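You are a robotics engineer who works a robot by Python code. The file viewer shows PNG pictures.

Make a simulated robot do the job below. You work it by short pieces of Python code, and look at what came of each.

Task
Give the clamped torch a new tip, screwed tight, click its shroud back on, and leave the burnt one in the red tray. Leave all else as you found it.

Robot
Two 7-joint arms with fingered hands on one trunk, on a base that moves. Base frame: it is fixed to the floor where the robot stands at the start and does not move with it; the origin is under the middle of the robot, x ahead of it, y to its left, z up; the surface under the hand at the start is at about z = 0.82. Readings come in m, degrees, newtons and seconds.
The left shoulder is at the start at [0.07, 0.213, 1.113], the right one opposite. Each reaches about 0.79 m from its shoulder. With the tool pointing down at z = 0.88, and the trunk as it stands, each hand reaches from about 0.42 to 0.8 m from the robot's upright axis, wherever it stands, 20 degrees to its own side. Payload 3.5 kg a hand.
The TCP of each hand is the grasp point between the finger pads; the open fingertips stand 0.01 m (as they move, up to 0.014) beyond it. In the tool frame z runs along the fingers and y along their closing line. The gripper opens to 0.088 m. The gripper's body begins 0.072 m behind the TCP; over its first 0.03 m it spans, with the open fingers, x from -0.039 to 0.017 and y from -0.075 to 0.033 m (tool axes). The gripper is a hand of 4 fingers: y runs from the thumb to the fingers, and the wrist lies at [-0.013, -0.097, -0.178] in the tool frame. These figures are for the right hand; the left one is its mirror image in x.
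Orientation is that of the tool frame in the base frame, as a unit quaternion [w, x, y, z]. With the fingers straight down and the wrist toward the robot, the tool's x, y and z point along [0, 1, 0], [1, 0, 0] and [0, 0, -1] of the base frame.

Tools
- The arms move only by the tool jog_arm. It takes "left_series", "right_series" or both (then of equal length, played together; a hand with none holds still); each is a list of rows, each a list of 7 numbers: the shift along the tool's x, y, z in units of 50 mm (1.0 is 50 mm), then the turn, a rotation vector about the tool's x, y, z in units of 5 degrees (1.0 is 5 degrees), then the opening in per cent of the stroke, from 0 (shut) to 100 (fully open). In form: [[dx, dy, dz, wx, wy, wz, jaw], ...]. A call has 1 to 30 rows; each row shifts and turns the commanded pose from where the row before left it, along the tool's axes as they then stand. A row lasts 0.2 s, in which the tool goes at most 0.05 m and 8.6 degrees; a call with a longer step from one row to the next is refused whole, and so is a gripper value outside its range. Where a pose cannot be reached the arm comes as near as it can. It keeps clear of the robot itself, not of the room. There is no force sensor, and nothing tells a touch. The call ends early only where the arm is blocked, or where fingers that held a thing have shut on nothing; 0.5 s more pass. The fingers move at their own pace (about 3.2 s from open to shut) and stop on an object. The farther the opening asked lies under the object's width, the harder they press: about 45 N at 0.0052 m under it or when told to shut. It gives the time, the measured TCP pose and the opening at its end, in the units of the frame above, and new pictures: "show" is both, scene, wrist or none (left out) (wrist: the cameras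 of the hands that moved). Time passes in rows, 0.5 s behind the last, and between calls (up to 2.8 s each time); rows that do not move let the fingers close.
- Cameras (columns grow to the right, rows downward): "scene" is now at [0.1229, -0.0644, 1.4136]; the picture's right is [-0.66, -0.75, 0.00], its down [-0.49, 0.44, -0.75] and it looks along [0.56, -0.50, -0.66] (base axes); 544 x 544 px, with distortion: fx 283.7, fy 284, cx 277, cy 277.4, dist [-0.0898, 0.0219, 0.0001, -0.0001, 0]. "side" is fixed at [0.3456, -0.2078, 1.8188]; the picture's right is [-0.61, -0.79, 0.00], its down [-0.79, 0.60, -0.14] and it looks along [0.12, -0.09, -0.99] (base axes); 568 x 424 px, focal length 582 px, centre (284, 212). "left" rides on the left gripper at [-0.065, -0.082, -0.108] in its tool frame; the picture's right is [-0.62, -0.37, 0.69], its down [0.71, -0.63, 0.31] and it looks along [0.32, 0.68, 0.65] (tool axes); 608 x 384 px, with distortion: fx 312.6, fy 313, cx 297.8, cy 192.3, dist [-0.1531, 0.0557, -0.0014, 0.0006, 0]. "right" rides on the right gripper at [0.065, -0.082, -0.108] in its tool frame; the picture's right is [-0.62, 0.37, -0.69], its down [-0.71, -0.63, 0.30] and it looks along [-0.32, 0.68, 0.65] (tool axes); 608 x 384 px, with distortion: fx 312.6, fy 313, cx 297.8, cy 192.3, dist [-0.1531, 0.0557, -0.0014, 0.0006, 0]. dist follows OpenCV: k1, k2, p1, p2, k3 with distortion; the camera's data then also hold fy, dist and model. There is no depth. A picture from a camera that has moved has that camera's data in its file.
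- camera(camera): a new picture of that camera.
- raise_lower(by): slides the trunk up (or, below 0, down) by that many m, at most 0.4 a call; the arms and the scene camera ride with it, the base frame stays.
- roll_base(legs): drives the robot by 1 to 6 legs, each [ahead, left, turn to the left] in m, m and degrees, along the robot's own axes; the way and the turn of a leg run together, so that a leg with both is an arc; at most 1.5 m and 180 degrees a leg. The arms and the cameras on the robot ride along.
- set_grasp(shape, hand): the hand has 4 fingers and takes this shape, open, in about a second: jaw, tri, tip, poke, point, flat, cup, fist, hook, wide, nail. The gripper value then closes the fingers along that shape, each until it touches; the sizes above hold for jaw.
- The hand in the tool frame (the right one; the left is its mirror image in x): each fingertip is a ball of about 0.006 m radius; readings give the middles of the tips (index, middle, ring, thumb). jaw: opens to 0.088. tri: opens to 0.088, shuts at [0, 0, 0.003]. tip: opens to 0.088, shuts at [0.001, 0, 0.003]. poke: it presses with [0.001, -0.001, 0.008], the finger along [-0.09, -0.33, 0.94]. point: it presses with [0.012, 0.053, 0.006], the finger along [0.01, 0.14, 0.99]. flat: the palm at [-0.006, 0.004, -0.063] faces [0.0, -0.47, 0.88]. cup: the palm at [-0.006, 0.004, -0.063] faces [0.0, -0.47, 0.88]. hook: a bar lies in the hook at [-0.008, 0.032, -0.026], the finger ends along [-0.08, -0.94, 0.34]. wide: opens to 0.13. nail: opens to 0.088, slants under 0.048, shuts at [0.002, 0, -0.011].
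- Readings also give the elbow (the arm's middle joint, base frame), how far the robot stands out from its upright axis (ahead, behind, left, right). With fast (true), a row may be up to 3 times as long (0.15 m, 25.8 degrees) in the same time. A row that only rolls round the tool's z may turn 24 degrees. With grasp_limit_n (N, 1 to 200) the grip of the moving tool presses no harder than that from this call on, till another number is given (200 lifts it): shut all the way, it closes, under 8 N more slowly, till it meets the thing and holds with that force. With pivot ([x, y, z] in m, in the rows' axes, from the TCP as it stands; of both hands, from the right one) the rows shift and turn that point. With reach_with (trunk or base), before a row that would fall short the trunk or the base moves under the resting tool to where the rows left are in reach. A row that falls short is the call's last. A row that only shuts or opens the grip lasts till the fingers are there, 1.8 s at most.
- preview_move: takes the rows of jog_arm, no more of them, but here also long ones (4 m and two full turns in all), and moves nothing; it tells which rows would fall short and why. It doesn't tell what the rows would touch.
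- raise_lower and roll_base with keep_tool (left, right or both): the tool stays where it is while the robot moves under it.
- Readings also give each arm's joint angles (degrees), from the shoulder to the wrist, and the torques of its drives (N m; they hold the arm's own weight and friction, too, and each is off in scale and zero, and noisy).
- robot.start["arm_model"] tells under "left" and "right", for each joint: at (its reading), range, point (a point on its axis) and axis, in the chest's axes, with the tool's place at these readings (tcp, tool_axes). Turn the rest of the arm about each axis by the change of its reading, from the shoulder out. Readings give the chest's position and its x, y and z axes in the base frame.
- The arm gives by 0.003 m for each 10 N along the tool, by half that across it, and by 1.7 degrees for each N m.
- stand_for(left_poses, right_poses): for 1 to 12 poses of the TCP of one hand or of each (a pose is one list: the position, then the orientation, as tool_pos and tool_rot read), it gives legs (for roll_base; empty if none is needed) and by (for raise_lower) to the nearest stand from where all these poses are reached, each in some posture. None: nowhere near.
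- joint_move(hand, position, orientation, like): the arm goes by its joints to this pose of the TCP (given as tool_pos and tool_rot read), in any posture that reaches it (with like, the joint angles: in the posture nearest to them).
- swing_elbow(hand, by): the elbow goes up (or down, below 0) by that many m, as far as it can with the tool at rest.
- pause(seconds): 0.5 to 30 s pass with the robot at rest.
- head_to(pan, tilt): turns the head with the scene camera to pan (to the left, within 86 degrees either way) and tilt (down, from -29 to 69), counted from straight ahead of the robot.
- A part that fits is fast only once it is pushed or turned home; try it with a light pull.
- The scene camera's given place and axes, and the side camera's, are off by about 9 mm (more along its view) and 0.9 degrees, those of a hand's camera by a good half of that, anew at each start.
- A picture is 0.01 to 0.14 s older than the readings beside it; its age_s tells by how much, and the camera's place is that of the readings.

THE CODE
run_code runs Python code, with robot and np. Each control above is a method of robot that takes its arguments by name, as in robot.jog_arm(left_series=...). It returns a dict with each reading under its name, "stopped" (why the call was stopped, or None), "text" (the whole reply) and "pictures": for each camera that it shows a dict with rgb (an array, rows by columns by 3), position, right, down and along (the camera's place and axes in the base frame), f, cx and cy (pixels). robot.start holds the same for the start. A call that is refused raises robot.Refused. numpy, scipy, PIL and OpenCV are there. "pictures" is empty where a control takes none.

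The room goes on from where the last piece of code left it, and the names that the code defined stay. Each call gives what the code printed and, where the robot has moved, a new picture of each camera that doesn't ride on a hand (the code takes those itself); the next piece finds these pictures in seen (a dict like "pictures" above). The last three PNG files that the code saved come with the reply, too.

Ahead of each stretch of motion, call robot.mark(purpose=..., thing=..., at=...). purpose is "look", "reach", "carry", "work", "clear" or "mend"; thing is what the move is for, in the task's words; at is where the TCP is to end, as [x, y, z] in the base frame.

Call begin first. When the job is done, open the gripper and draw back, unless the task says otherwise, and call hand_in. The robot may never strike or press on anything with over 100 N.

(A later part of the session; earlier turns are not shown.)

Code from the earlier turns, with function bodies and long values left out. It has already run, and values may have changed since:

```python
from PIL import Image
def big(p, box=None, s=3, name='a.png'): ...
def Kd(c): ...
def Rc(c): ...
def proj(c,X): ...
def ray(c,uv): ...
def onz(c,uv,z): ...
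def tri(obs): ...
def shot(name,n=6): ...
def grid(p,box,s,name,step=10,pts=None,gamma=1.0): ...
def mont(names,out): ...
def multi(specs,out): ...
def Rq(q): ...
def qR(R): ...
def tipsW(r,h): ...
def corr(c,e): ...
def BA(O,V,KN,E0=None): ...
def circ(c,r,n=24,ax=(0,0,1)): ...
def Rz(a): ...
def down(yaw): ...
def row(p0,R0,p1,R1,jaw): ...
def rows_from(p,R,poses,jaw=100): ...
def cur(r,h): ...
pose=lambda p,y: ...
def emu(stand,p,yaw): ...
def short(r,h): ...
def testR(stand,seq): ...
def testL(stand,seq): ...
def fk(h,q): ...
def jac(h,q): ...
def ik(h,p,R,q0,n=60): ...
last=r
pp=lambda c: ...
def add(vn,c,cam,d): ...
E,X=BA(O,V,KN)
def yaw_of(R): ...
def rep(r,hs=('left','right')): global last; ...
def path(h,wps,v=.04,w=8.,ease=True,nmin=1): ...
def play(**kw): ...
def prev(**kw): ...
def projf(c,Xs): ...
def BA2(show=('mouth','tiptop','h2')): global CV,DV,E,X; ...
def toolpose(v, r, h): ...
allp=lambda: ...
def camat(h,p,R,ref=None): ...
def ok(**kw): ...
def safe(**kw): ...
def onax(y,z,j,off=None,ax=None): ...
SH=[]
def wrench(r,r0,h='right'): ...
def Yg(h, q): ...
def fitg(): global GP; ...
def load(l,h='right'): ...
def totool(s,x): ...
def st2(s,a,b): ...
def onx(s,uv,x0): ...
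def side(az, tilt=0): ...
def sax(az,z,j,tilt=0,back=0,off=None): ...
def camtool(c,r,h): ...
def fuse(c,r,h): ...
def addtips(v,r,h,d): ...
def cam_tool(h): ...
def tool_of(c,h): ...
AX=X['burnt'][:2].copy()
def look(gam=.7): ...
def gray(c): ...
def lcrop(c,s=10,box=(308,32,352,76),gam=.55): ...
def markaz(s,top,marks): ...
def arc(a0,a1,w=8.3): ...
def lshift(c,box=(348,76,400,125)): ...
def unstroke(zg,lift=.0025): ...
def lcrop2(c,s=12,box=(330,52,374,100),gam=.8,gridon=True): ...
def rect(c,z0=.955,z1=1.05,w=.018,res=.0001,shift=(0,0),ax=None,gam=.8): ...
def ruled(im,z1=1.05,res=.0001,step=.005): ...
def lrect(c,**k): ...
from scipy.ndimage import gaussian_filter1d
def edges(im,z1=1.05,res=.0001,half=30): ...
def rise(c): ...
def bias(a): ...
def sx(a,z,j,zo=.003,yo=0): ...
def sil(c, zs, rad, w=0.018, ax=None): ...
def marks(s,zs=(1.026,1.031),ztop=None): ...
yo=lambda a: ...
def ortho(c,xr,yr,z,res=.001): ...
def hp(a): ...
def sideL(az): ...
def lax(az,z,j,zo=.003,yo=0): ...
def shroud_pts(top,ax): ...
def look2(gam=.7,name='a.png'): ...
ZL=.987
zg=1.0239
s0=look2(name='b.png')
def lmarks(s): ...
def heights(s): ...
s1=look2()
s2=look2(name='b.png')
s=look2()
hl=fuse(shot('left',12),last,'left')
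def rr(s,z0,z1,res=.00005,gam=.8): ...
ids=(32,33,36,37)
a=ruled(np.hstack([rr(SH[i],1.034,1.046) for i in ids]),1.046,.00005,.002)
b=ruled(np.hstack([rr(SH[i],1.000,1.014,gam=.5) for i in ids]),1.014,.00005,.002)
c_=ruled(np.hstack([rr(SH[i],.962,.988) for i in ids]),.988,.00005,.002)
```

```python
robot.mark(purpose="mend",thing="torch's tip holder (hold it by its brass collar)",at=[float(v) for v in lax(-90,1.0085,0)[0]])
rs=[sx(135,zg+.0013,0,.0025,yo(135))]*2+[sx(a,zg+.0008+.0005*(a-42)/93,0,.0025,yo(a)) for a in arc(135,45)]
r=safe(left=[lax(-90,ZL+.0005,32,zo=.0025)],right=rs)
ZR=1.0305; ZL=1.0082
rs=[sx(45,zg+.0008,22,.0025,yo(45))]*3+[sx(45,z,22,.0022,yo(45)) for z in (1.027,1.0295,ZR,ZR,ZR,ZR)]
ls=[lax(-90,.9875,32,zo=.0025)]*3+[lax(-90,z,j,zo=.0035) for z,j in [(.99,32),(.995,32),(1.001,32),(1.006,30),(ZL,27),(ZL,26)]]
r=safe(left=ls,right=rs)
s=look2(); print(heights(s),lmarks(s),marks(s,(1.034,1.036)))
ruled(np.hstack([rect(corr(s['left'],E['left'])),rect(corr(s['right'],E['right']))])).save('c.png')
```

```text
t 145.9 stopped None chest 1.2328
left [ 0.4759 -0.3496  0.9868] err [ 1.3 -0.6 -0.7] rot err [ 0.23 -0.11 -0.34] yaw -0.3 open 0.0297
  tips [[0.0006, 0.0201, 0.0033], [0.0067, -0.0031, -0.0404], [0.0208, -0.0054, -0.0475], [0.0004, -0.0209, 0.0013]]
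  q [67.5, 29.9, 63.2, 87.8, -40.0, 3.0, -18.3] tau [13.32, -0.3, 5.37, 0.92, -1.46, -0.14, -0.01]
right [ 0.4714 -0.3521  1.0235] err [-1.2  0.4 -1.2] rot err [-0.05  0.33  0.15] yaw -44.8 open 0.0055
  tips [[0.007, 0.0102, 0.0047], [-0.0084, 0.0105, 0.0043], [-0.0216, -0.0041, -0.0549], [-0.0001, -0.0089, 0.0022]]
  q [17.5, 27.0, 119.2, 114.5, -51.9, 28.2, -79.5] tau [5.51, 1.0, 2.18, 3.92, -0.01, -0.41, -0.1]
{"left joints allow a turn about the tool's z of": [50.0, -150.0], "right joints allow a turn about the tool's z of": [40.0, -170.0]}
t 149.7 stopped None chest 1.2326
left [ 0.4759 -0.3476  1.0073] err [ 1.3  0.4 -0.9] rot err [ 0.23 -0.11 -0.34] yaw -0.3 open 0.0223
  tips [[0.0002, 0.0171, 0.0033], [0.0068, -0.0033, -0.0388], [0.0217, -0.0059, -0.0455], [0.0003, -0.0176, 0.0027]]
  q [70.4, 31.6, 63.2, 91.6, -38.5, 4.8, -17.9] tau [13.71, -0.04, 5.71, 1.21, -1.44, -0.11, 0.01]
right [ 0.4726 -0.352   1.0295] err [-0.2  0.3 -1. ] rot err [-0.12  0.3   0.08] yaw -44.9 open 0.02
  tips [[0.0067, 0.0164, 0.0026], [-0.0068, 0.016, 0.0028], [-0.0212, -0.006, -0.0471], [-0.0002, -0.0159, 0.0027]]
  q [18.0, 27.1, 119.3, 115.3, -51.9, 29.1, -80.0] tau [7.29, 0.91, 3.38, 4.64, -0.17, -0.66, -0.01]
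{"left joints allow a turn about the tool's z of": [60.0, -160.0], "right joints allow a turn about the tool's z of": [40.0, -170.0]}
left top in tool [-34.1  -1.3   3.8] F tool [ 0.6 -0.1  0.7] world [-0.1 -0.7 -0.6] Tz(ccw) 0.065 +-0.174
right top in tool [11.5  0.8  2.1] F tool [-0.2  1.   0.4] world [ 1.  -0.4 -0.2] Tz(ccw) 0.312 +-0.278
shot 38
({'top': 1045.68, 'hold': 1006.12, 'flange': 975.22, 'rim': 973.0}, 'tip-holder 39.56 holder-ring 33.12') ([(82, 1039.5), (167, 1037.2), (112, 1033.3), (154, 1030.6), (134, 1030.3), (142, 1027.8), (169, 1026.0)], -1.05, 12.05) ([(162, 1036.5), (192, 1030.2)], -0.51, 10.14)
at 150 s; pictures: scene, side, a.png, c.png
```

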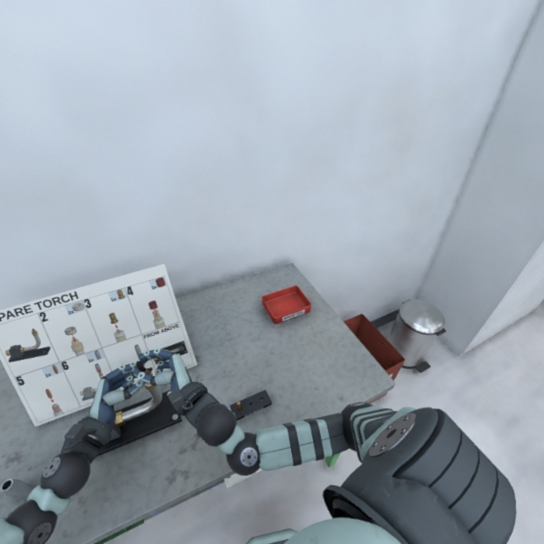

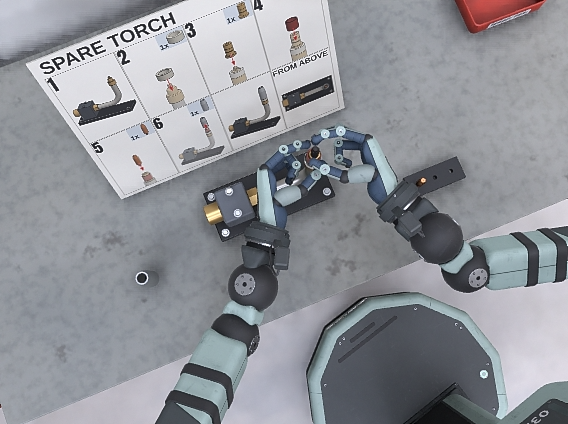

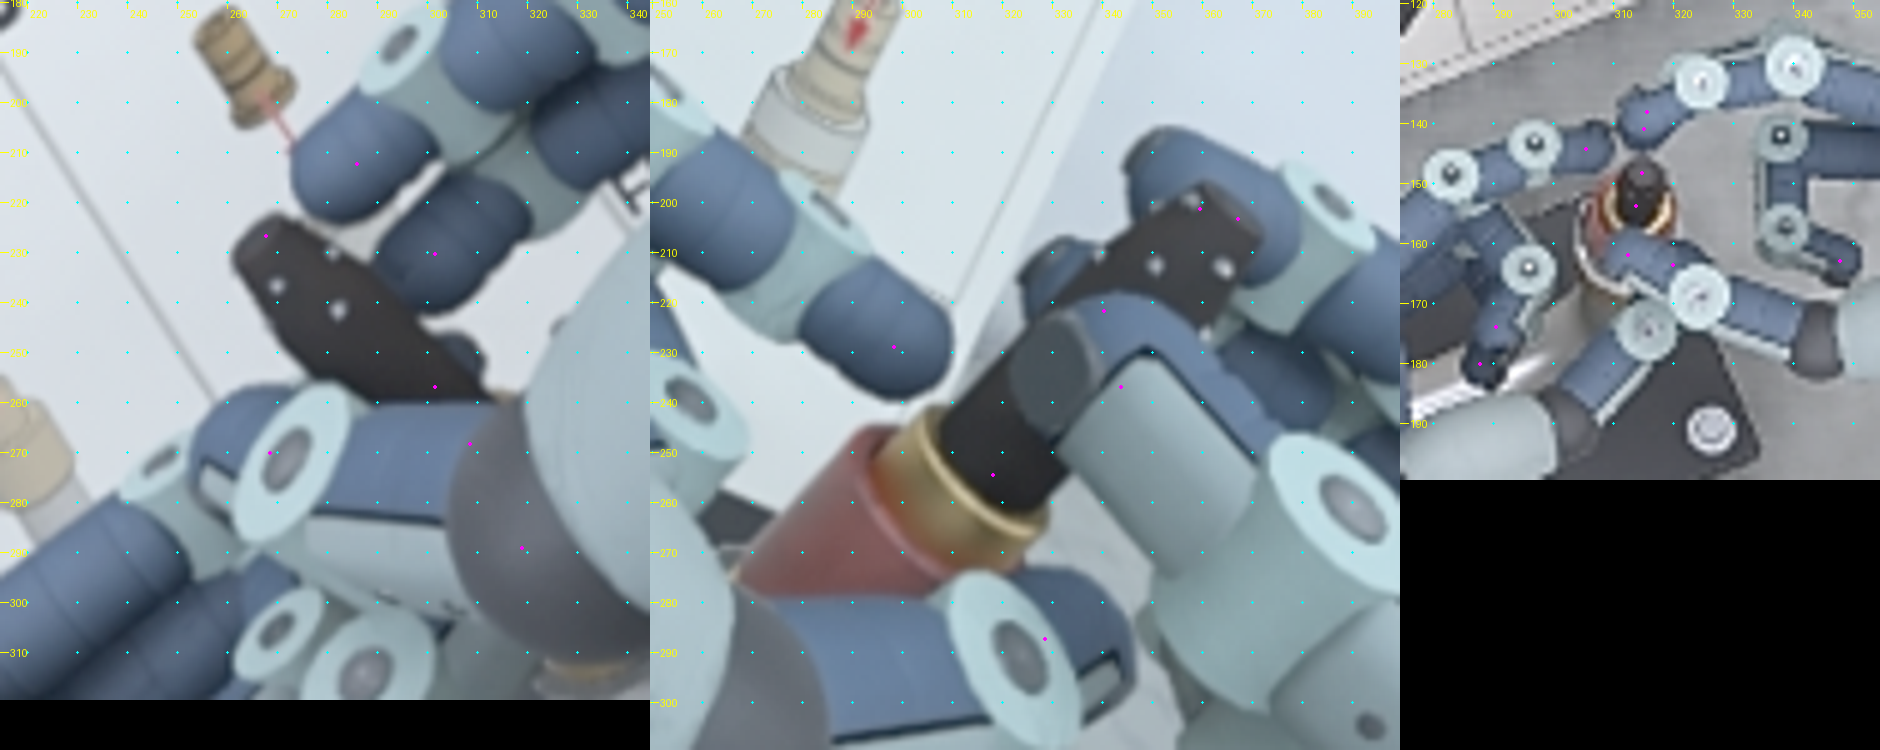

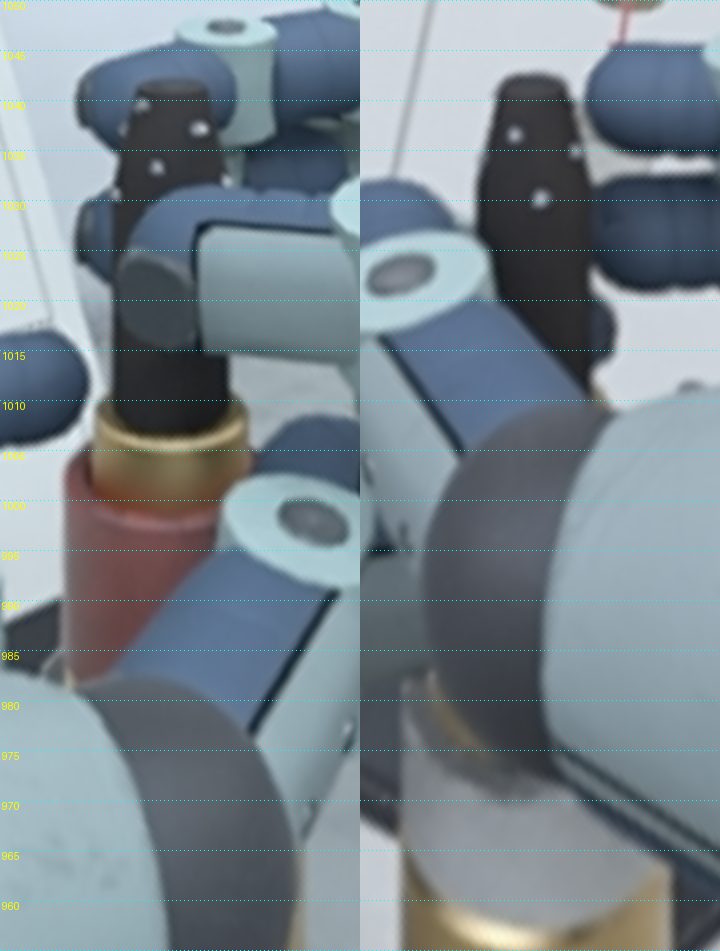

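```python
robot.mark(purpose="work",thing="burnt tip (unscrew it while the holder is held)",at=[float(v) for v in sax(120,1.031,0)[0]])
ZL=1.0093; ZR=1.031
r=safe(left=[lax(-90,ZL,24,zo=.0035,yo=.0003),lax(-90,ZL,22,zo=.0035,yo=.0003),lax(-90,ZL,0,zo=.0035,yo=.0003)],grasp_limit_n=26)
r=safe(right=[sx(45,ZR,19,.003,.0003),sx(45,ZR,18,.003,.0003),sx(45,ZR,0,.003,.0003)],grasp_limit_n=35)
s0=look2(); print(lmarks(s0))
ruled(np.hstack([rect(corr(s0['left'],E['left'])),rect(corr(s0['right'],E['right']))])).save('c.png')
```

```text
t 151.7 stopped None chest 1.2338
left [ 0.4741 -0.348   1.0133] err [-0.2 -0.   4. ] rot err [-0.   -0.23 -0.23] yaw -0.2 open 0.01
  tips [[-0.0023, 0.0076, 0.0027], [0.007, -0.0032, -0.0448], [0.0214, -0.0059, -0.0512], [-0.0009, -0.0111, 0.002]]
  q [69.4, 32.1, 65.2, 91.9, -37.3, 4.4, -18.8] tau [11.3, 0.72, 3.26, 0.84, -0.05, -0.02, -0.22]
{"left joints allow a turn about the tool's z of": [60.0, -160.0]}
t 152.9 stopped None chest 1.2333
right [ 0.4719 -0.3551  1.0312] err [-0.6 -1.9  0.2] rot err [-0.05  0.33  0.15] yaw -44.8 open 0.0099
  tips [[0.0082, 0.0078, 0.0017], [-0.008, 0.01, 0.0027], [-0.0201, -0.0053, -0.0511], [0.0005, -0.0077, 0.0006]]
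  q [17.8, 27.3, 119.3, 115.2, -51.9, 28.8, -79.7] tau [7.13, 1.1, 3.78, 4.35, -0.36, -0.61, -0.04]
{"right joints allow a turn about the tool's z of": [40.0, -170.0]}
left top in tool [-27.9  -0.2   3. ] F tool [ 5.5 -1.3  0.4] world [-1.3 -0.4 -5.5] Tz(ccw) 0.011 +-0.174
right top in tool [10.  -0.7  4.6] F tool [-0.3  1.7  0.6] world [ 1.6 -0.8 -0.3] Tz(ccw) 0.230 +-0.276
shot 39
([(136, 1038.3), (157, 1034.7), (86, 1034.4), (136, 1034.4), (138, 1031.7), (171, 1030.7), (94, 1029.2), (129, 1028.1)], 1.83, 10.84)
at 153 s; pictures: scene, side, a.png, c.png
```

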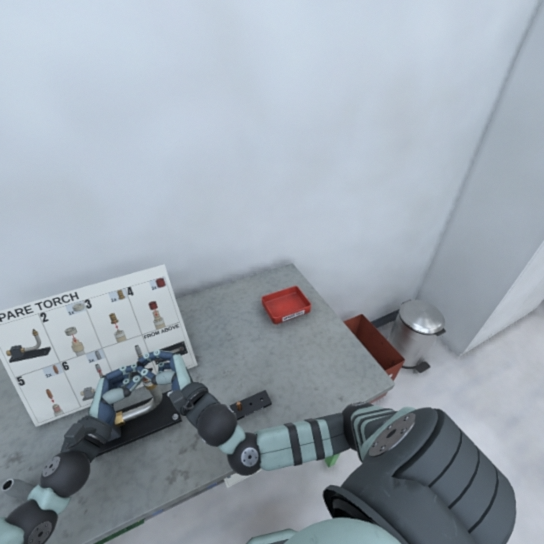

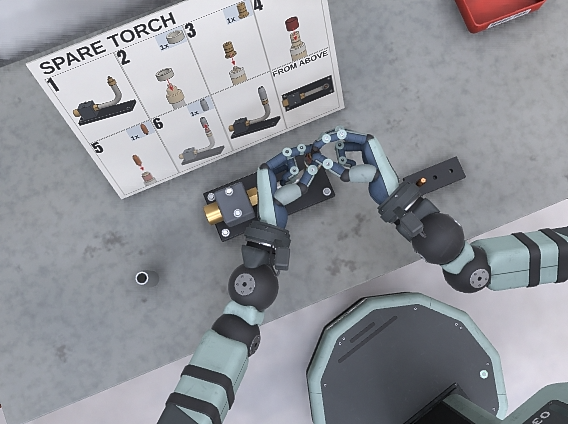

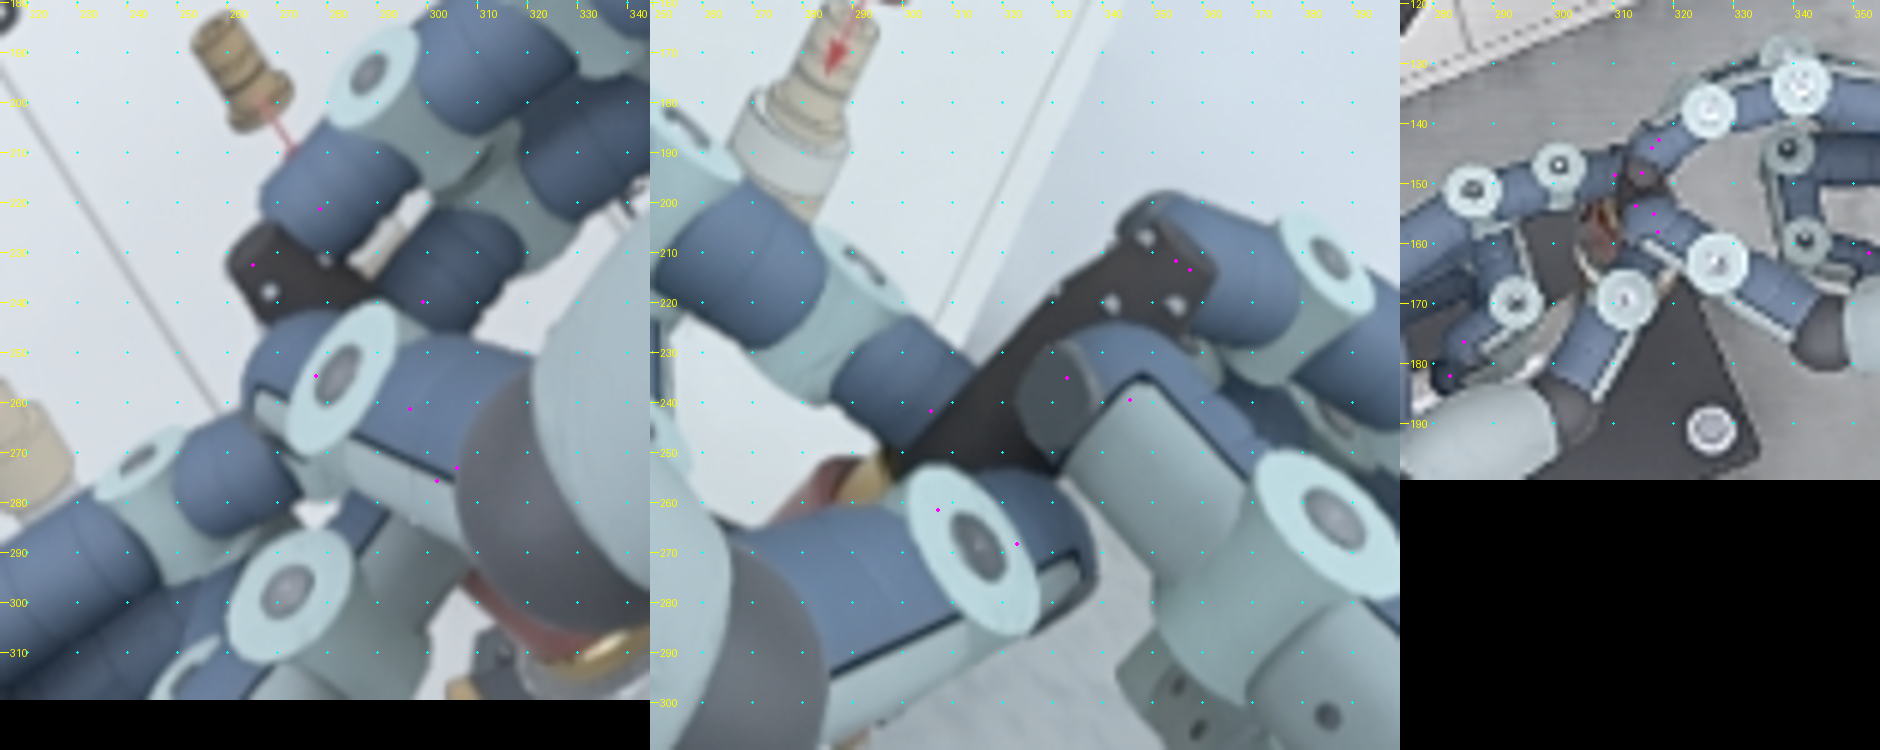

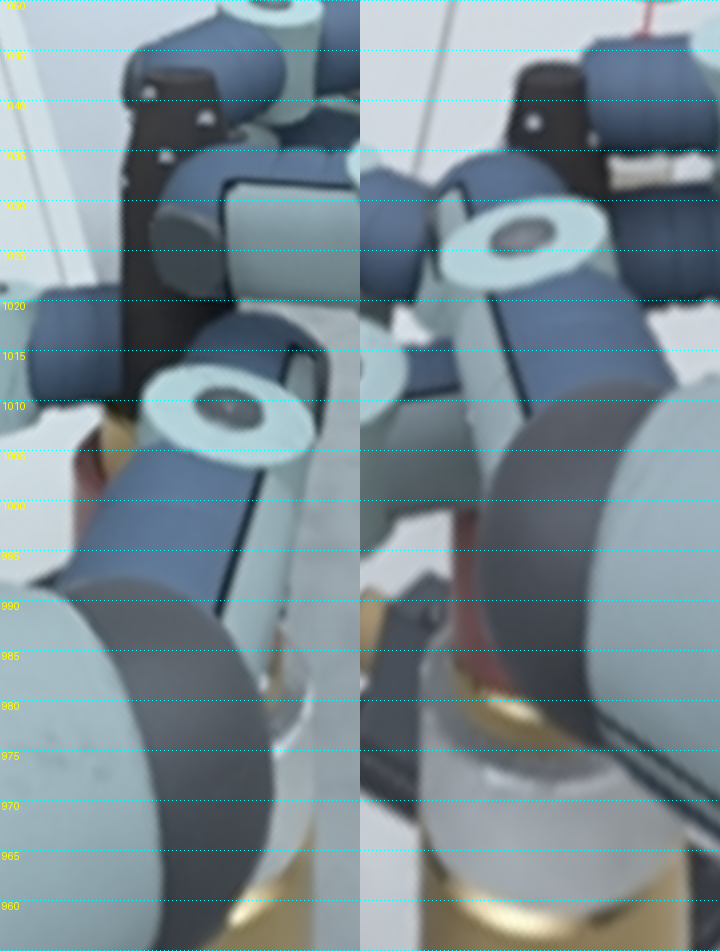

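```python
robot.mark(purpose="mend",thing="red sleeve (raise it to bare the tip holder)",at=[float(v) for v in sax(65,1.0105,0)[0]])
ZL=.9915; ZS=.996
ls=[lax(-90,1.0105,30,zo=.0035)]+[lax(-90,z,28,zo=zo) for z,zo in [(1.0105,.012),(1.008,.024),(1.002,.032),(.996,.034),(ZL,.034)]]
rs=[sx(45,ZR,31,.003)]*3+[sx(a,z,31,.003) for a,z in [(47,1.028),(51,1.021),(56,1.012),(61,1.003),(64,.998),(65,ZS)]]
r=safe(left=ls,right=rs)
s=look2(name='b.png')
pf,Rf=s['right']['tool']; t=Rf.T@(X['burnt']-pf); u0,_=sil(corr(s['right'],E['right']),(1.015,1.028),5.8); u1,_=sil(corr(s['left'],E['left']),(1.015,1.028),5.8); print(u0,u1)
ruled(np.hstack([rect(corr(s['left'],E['left'])),rect(corr(s['right'],E['right']))])).save('c.png')
```

```text
t 155.3 stopped None chest 1.231
left [ 0.4755 -0.3181  0.9908] err [ 0.9 -0.6 -0.7] rot err [ 0.23  0.   -0.23] yaw -0.2 open 0.0253
  tips [[-0.0003, 0.0189, 0.0034], [0.0072, -0.0047, -0.0402], [0.021, -0.0059, -0.0469], [0.0007, -0.019, 0.0033]]
  q [68.0, 35.1, 63.5, 90.1, -39.5, -0.2, -18.3] tau [13.2, 0.45, 5.51, 0.84, -1.42, -0.14, 0.01]
right [ 0.4744 -0.3549  0.9964] err [ 1.  -0.8  0.4] rot err [ 0.18  0.02 -0.23] yaw -25.2 open 0.027
  tips [[0.0078, 0.0195, 0.0029], [-0.0065, 0.0185, 0.0034], [-0.021, -0.0064, -0.0474], [-0.0001, -0.0198, 0.0023]]
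  q [23.1, 41.7, 118.7, 108.1, -26.6, 13.1, -51.4] tau [8.03, 2.72, 4.59, 3.87, -0.85, -0.5, -0.07]
{"left joints allow a turn about the tool's z of": [50.0, -160.0], "right joints allow a turn about the tool's z of": [250.0, -180.0]}
left top in tool [-50.6  -0.6  33.6] F tool [0.8 0.4 0.3] world [ 0.4 -0.3 -0.8] Tz(ccw) -0.089 +-0.175
right top in tool [45.1 -0.9  4. ] F tool [-0.4  0.9  1.9] world [ 1.6  1.4 -0.4] Tz(ccw) 0.024 +-0.192
shot 40
0.02 -0.63
at 155 s; pictures: scene, side, b.png, c.png
```

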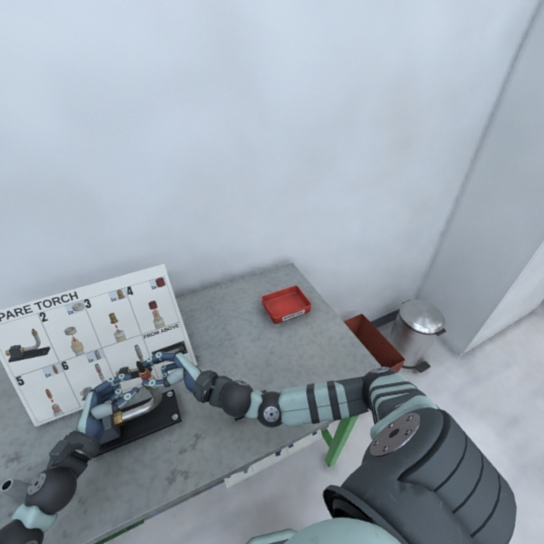

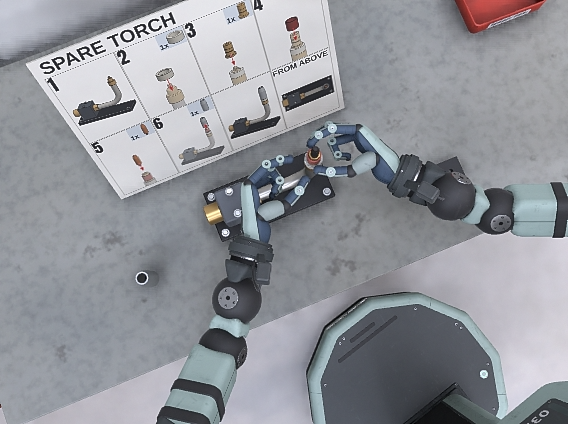

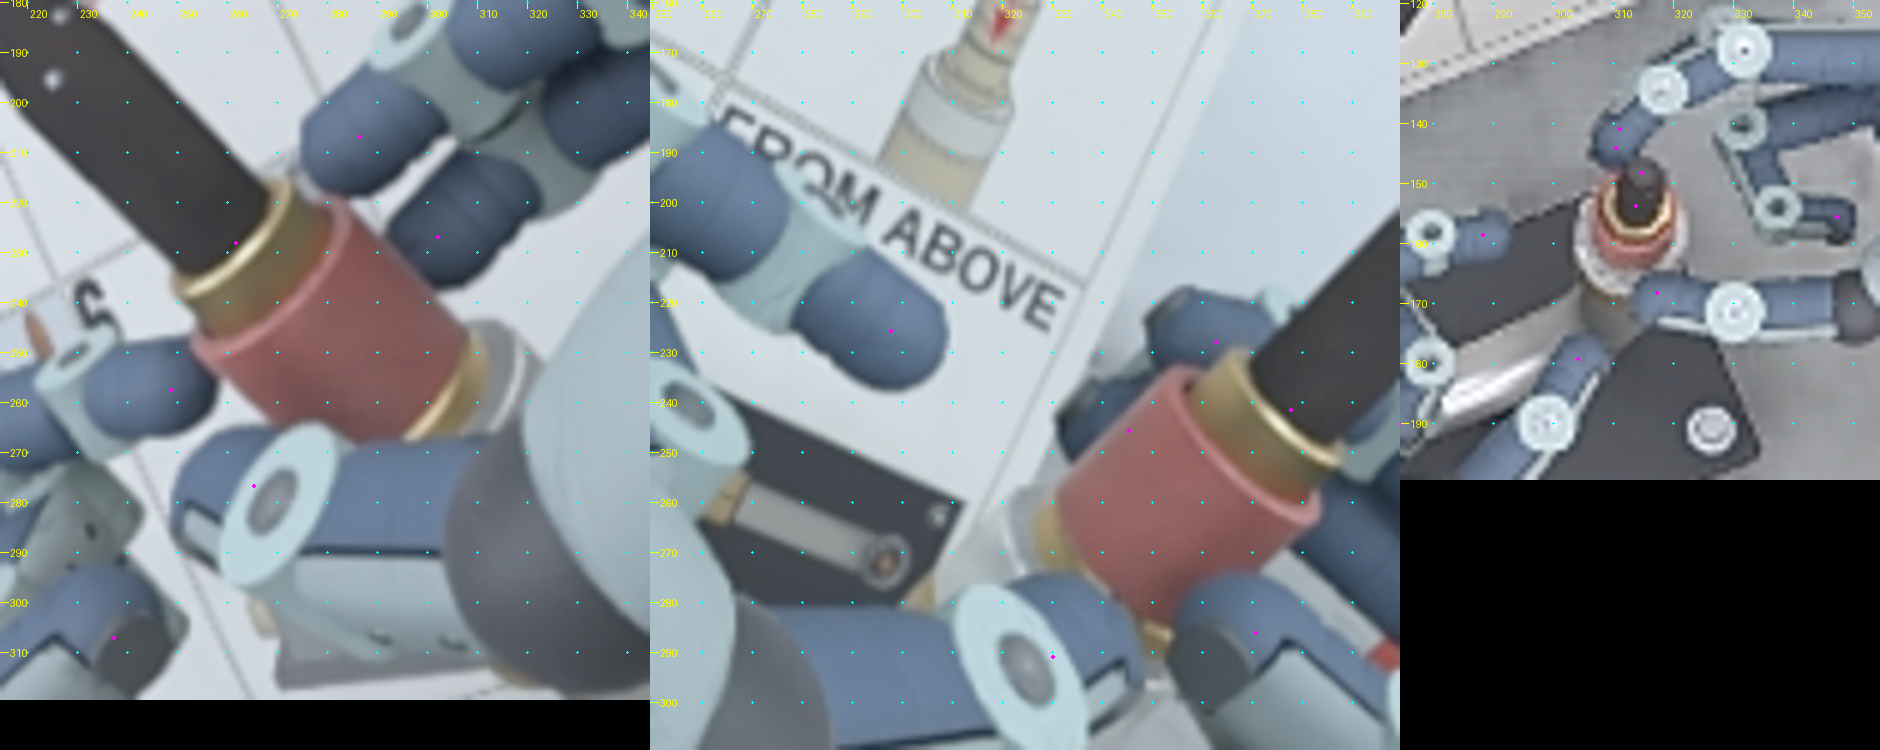

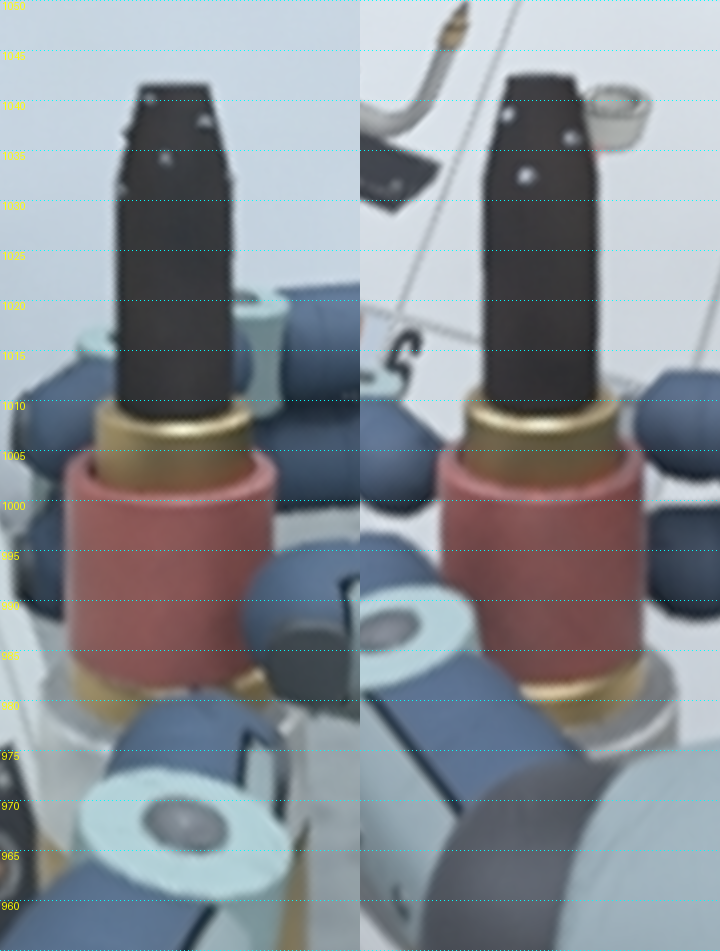

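```python
ZS=.9955
r=safe(right=[sx(65,ZS,27,.0022,.0007),sx(65,ZS,26,.0022,.0007),sx(65,ZS,0,.0022,.0007)]+[sx(65,ZS+d,0,.0022,.0007) for d in (.001,.004,.008,.012,.015,.016)],grasp_limit_n=8)
s=look2()
ruled(np.hstack([rect(corr(s['left'],E['left'])),rect(corr(s['right'],E['right']))])).save('c.png')
```

```text
t 158.3 stopped None chest 1.231
right [ 0.4736 -0.3536  1.012 ] err [ 0.5 -0.5  0.5] rot err [ 0.18  0.02 -0.23] yaw -25.2 open 0.0177
  tips [[0.0072, 0.0139, 0.0027], [-0.0082, 0.0135, 0.0036], [-0.0211, -0.0039, -0.0553], [-0.0007, -0.0137, 0.0013]]
  q [24.4, 42.8, 118.8, 110.7, -26.0, 15.7, -50.9] tau [7.32, 3.8, 4.59, 4.43, -1.02, -0.49, -0.09]
{"right joints allow a turn about the tool's z of": [240.0, -180.0]}
left top in tool [-50.6  -0.7  33.6] F tool [0.7 0.3 0.4] world [ 0.3 -0.4 -0.7] Tz(ccw) -0.067 +-0.175
right top in tool [29.2 -0.3  3.5] F tool [-0.1 -1.9 -2.2] world [-2.7 -1.2 -0.2] Tz(ccw) -0.207 +-0.196
shot 41
at 158 s; pictures: scene, side, a.png, c.png
```

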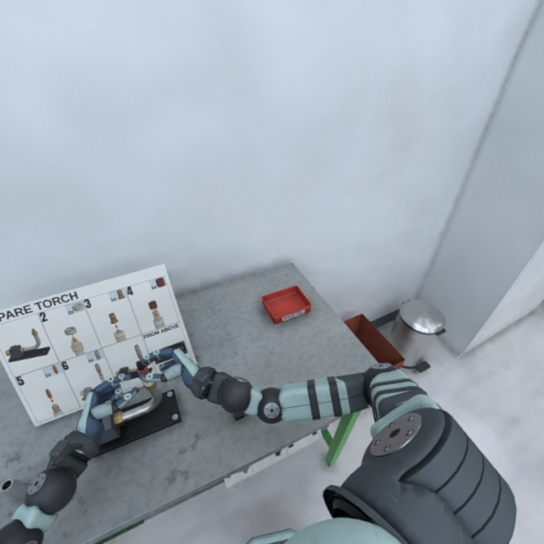

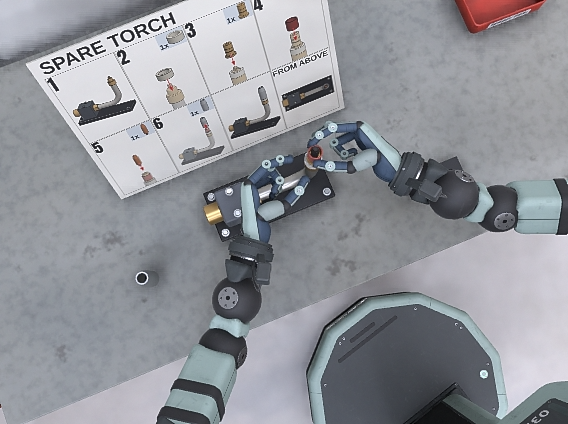

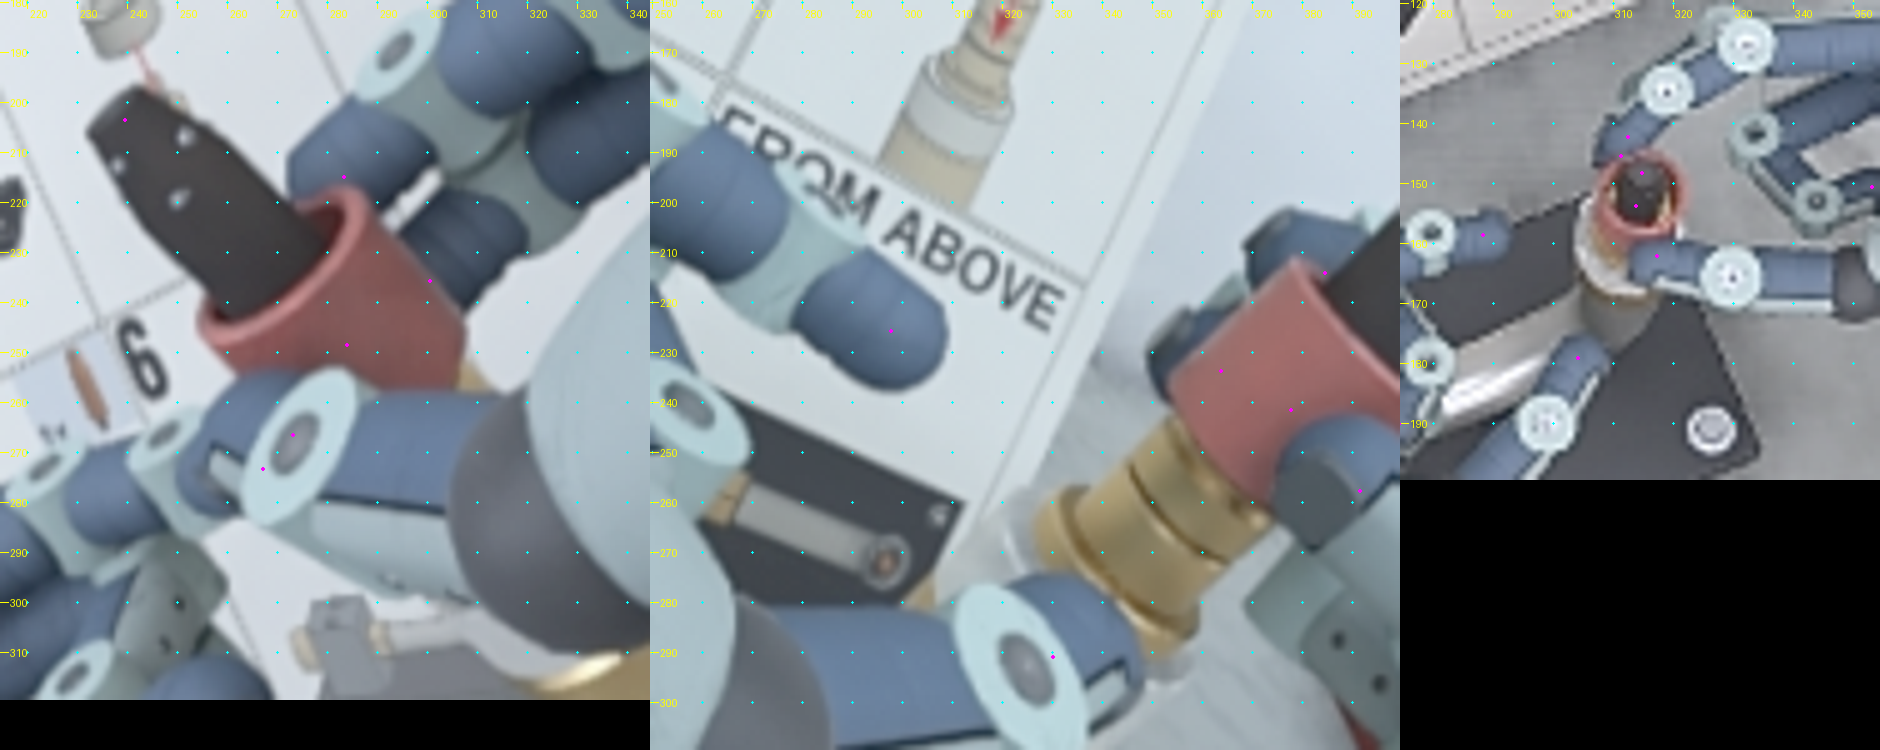

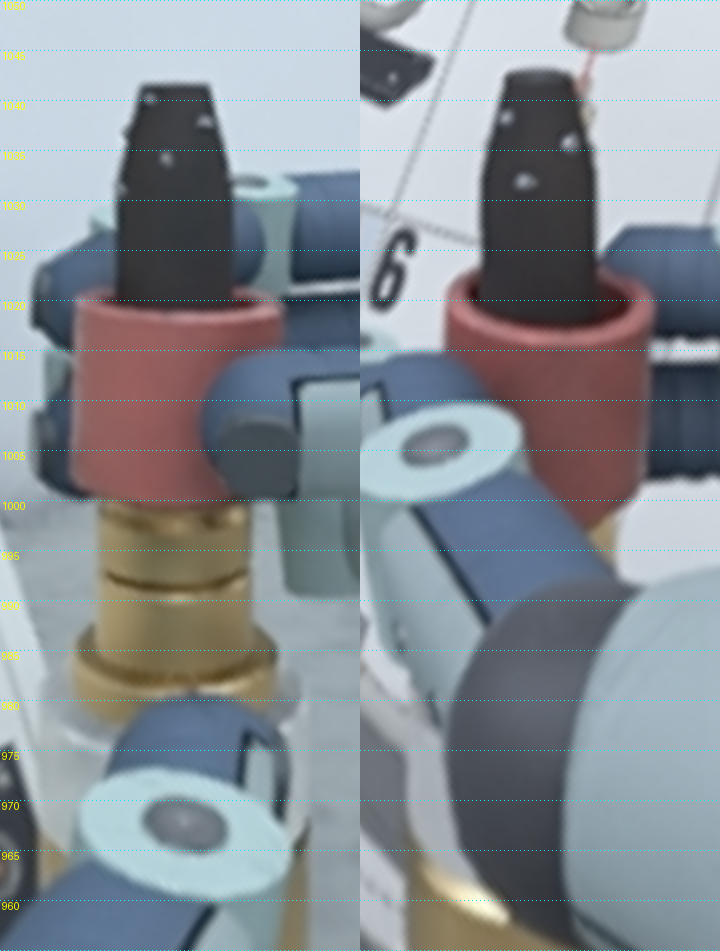

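```python
robot.mark(purpose="reach",thing="torch's tip holder (hold it against turning)",at=[float(v) for v in lax(-90,.991,0)[0]])
ZL=.9912; LY=.0004; LZ=.0032
r=safe(left=[lax(-90,ZL,j,zo=zo,yo=LY) for j,zo in [(27,.029),(26,.02),(25,.011),(24,.005),(23,LZ),(23,LZ),(0,LZ)]],grasp_limit_n=26)
s=look2()
ruled(np.hstack([rect(corr(s['left'],E['left'])),rect(corr(s['right'],E['right']))])).save('c.png')
```

```text
t 160.9 stopped None chest 1.231
left [ 0.4759 -0.3494  0.9918] err [ 1.7 -1.1  0.6] rot err [ 0.23  0.   -0.23] yaw -0.2 open 0.0068
  tips [[-0.0014, 0.0095, 0.0035], [0.0069, -0.004, -0.045], [0.0211, -0.0061, -0.0512], [0.0001, -0.0108, 0.003]]
  q [67.6, 30.6, 64.1, 88.8, -39.1, 3.1, -18.7] tau [14.07, 1.1, 5.88, 1.0, -1.66, -0.07, 0.02]
{"left joints allow a turn about the tool's z of": [50.0, -150.0]}
left top in tool [-49.9  -0.9   2.1] F tool [ 0.1  0.3 -1.3] world [ 0.3  1.3 -0.1] Tz(ccw) -0.097 +-0.172
right top in tool [29.1 -0.4  3.8] F tool [-0.  -0.2 -0.6] world [-0.4 -0.5 -0. ] Tz(ccw) 0.106 +-0.196
shot 42
at 161 s; pictures: scene, side, a.png, c.png
```

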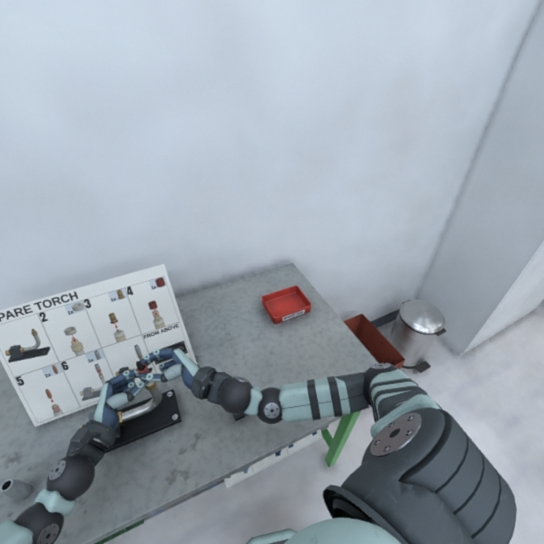

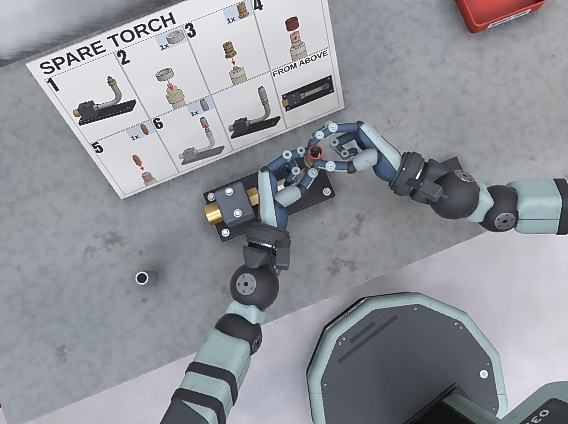

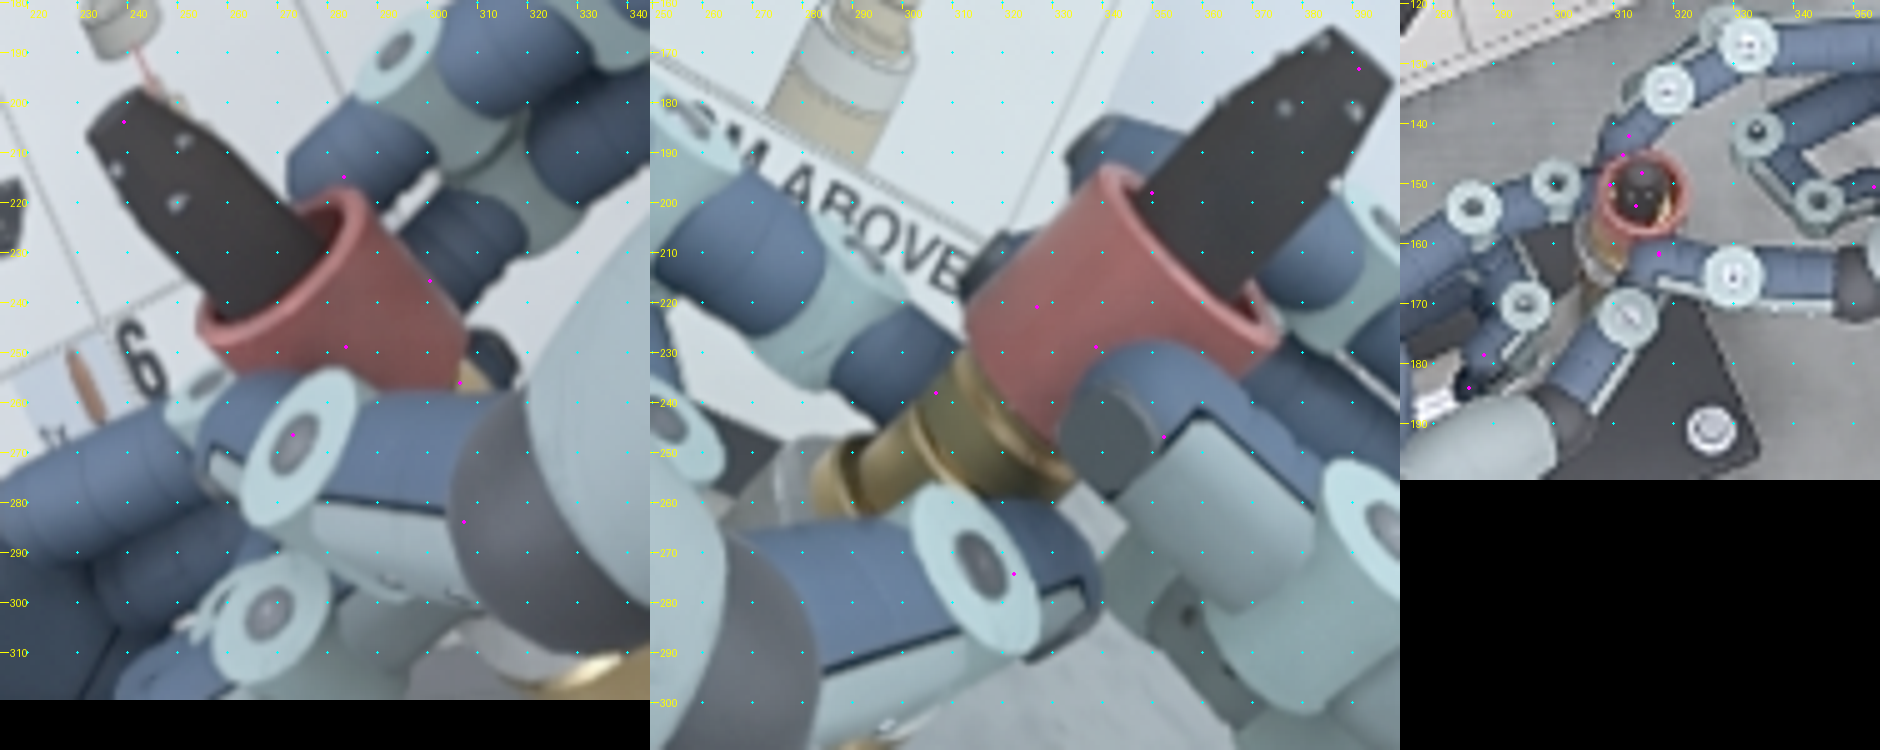

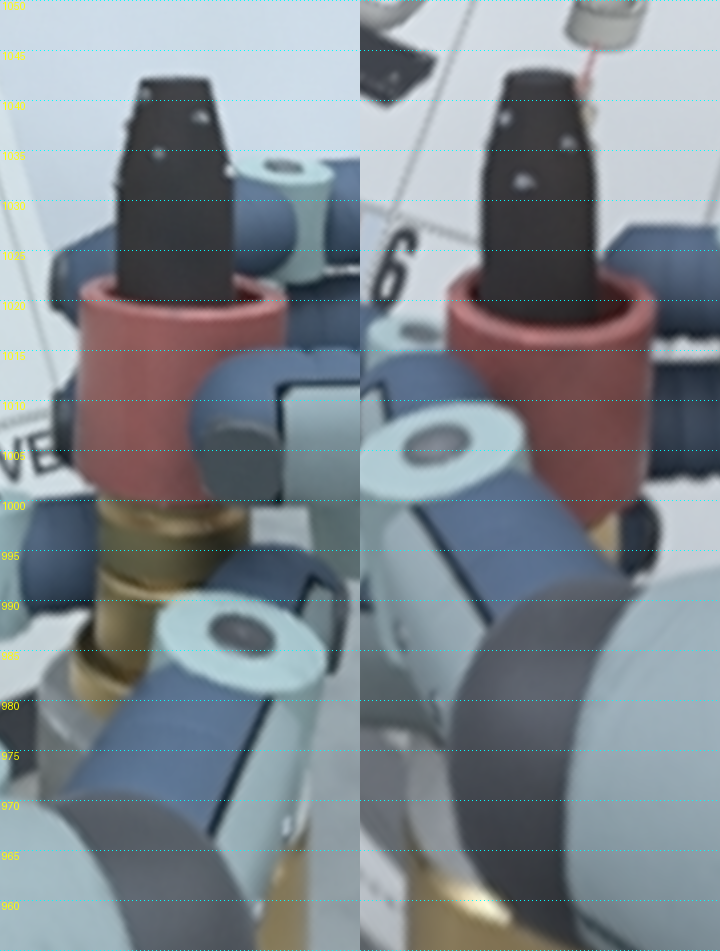

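```python
robot.mark(purpose="reach",thing="burnt tip",at=[float(v) for v in sax(45,1.031,0)[0]])
ZR=1.0312
r=safe(right=[sx(65,ZS+.0135,0,.0022,.0007),sx(65,ZS+.0135,31,.0022,.0007)]+[sx(a,z,j,.0022,.0003) for a,z,j in [(62,1.012,31),(56,1.02,31),(50,1.027,31),(46,1.0305,27),(45,ZR,21),(45,ZR,20)]])
s=look2()
print(sil(corr(s['right'],E['right']),(1.03,1.032),5.8))
ruled(np.hstack([rect(corr(s['left'],E['left'])),rect(corr(s['right'],E['right']))])).save('c.png')
```

```text
t 163.8 stopped None chest 1.2315
right [ 0.4744 -0.3539  1.0314] err [ 1.3 -1.3  0.2] rot err [-0.21  0.09  0.08] yaw -44.9 open 0.0201
  tips [[0.0075, 0.015, 0.0035], [-0.0068, 0.016, 0.0031], [-0.0207, -0.0063, -0.0469], [-0.0001, -0.0145, 0.0015]]
  q [18.2, 27.3, 119.0, 115.2, -52.2, 28.9, -80.0] tau [6.88, 0.31, 3.35, 4.39, -0.2, -0.75, -0.01]
{"right joints allow a turn about the tool's z of": [40.0, -170.0]}
left top in tool [-50.   -0.9   2.5] F tool [-0.5  0.6 -0.5] world [0.6 0.5 0.5] Tz(ccw) 0.013 +-0.172
right top in tool [ 9.7 -1.3  3. ] F tool [ 0.1 -0.2  0.5] world [0.2 0.4 0.1] Tz(ccw) 0.027 +-0.276
shot 43
(0.41, 12.09)
at 164 s; pictures: scene, side, a.png, c.png
```

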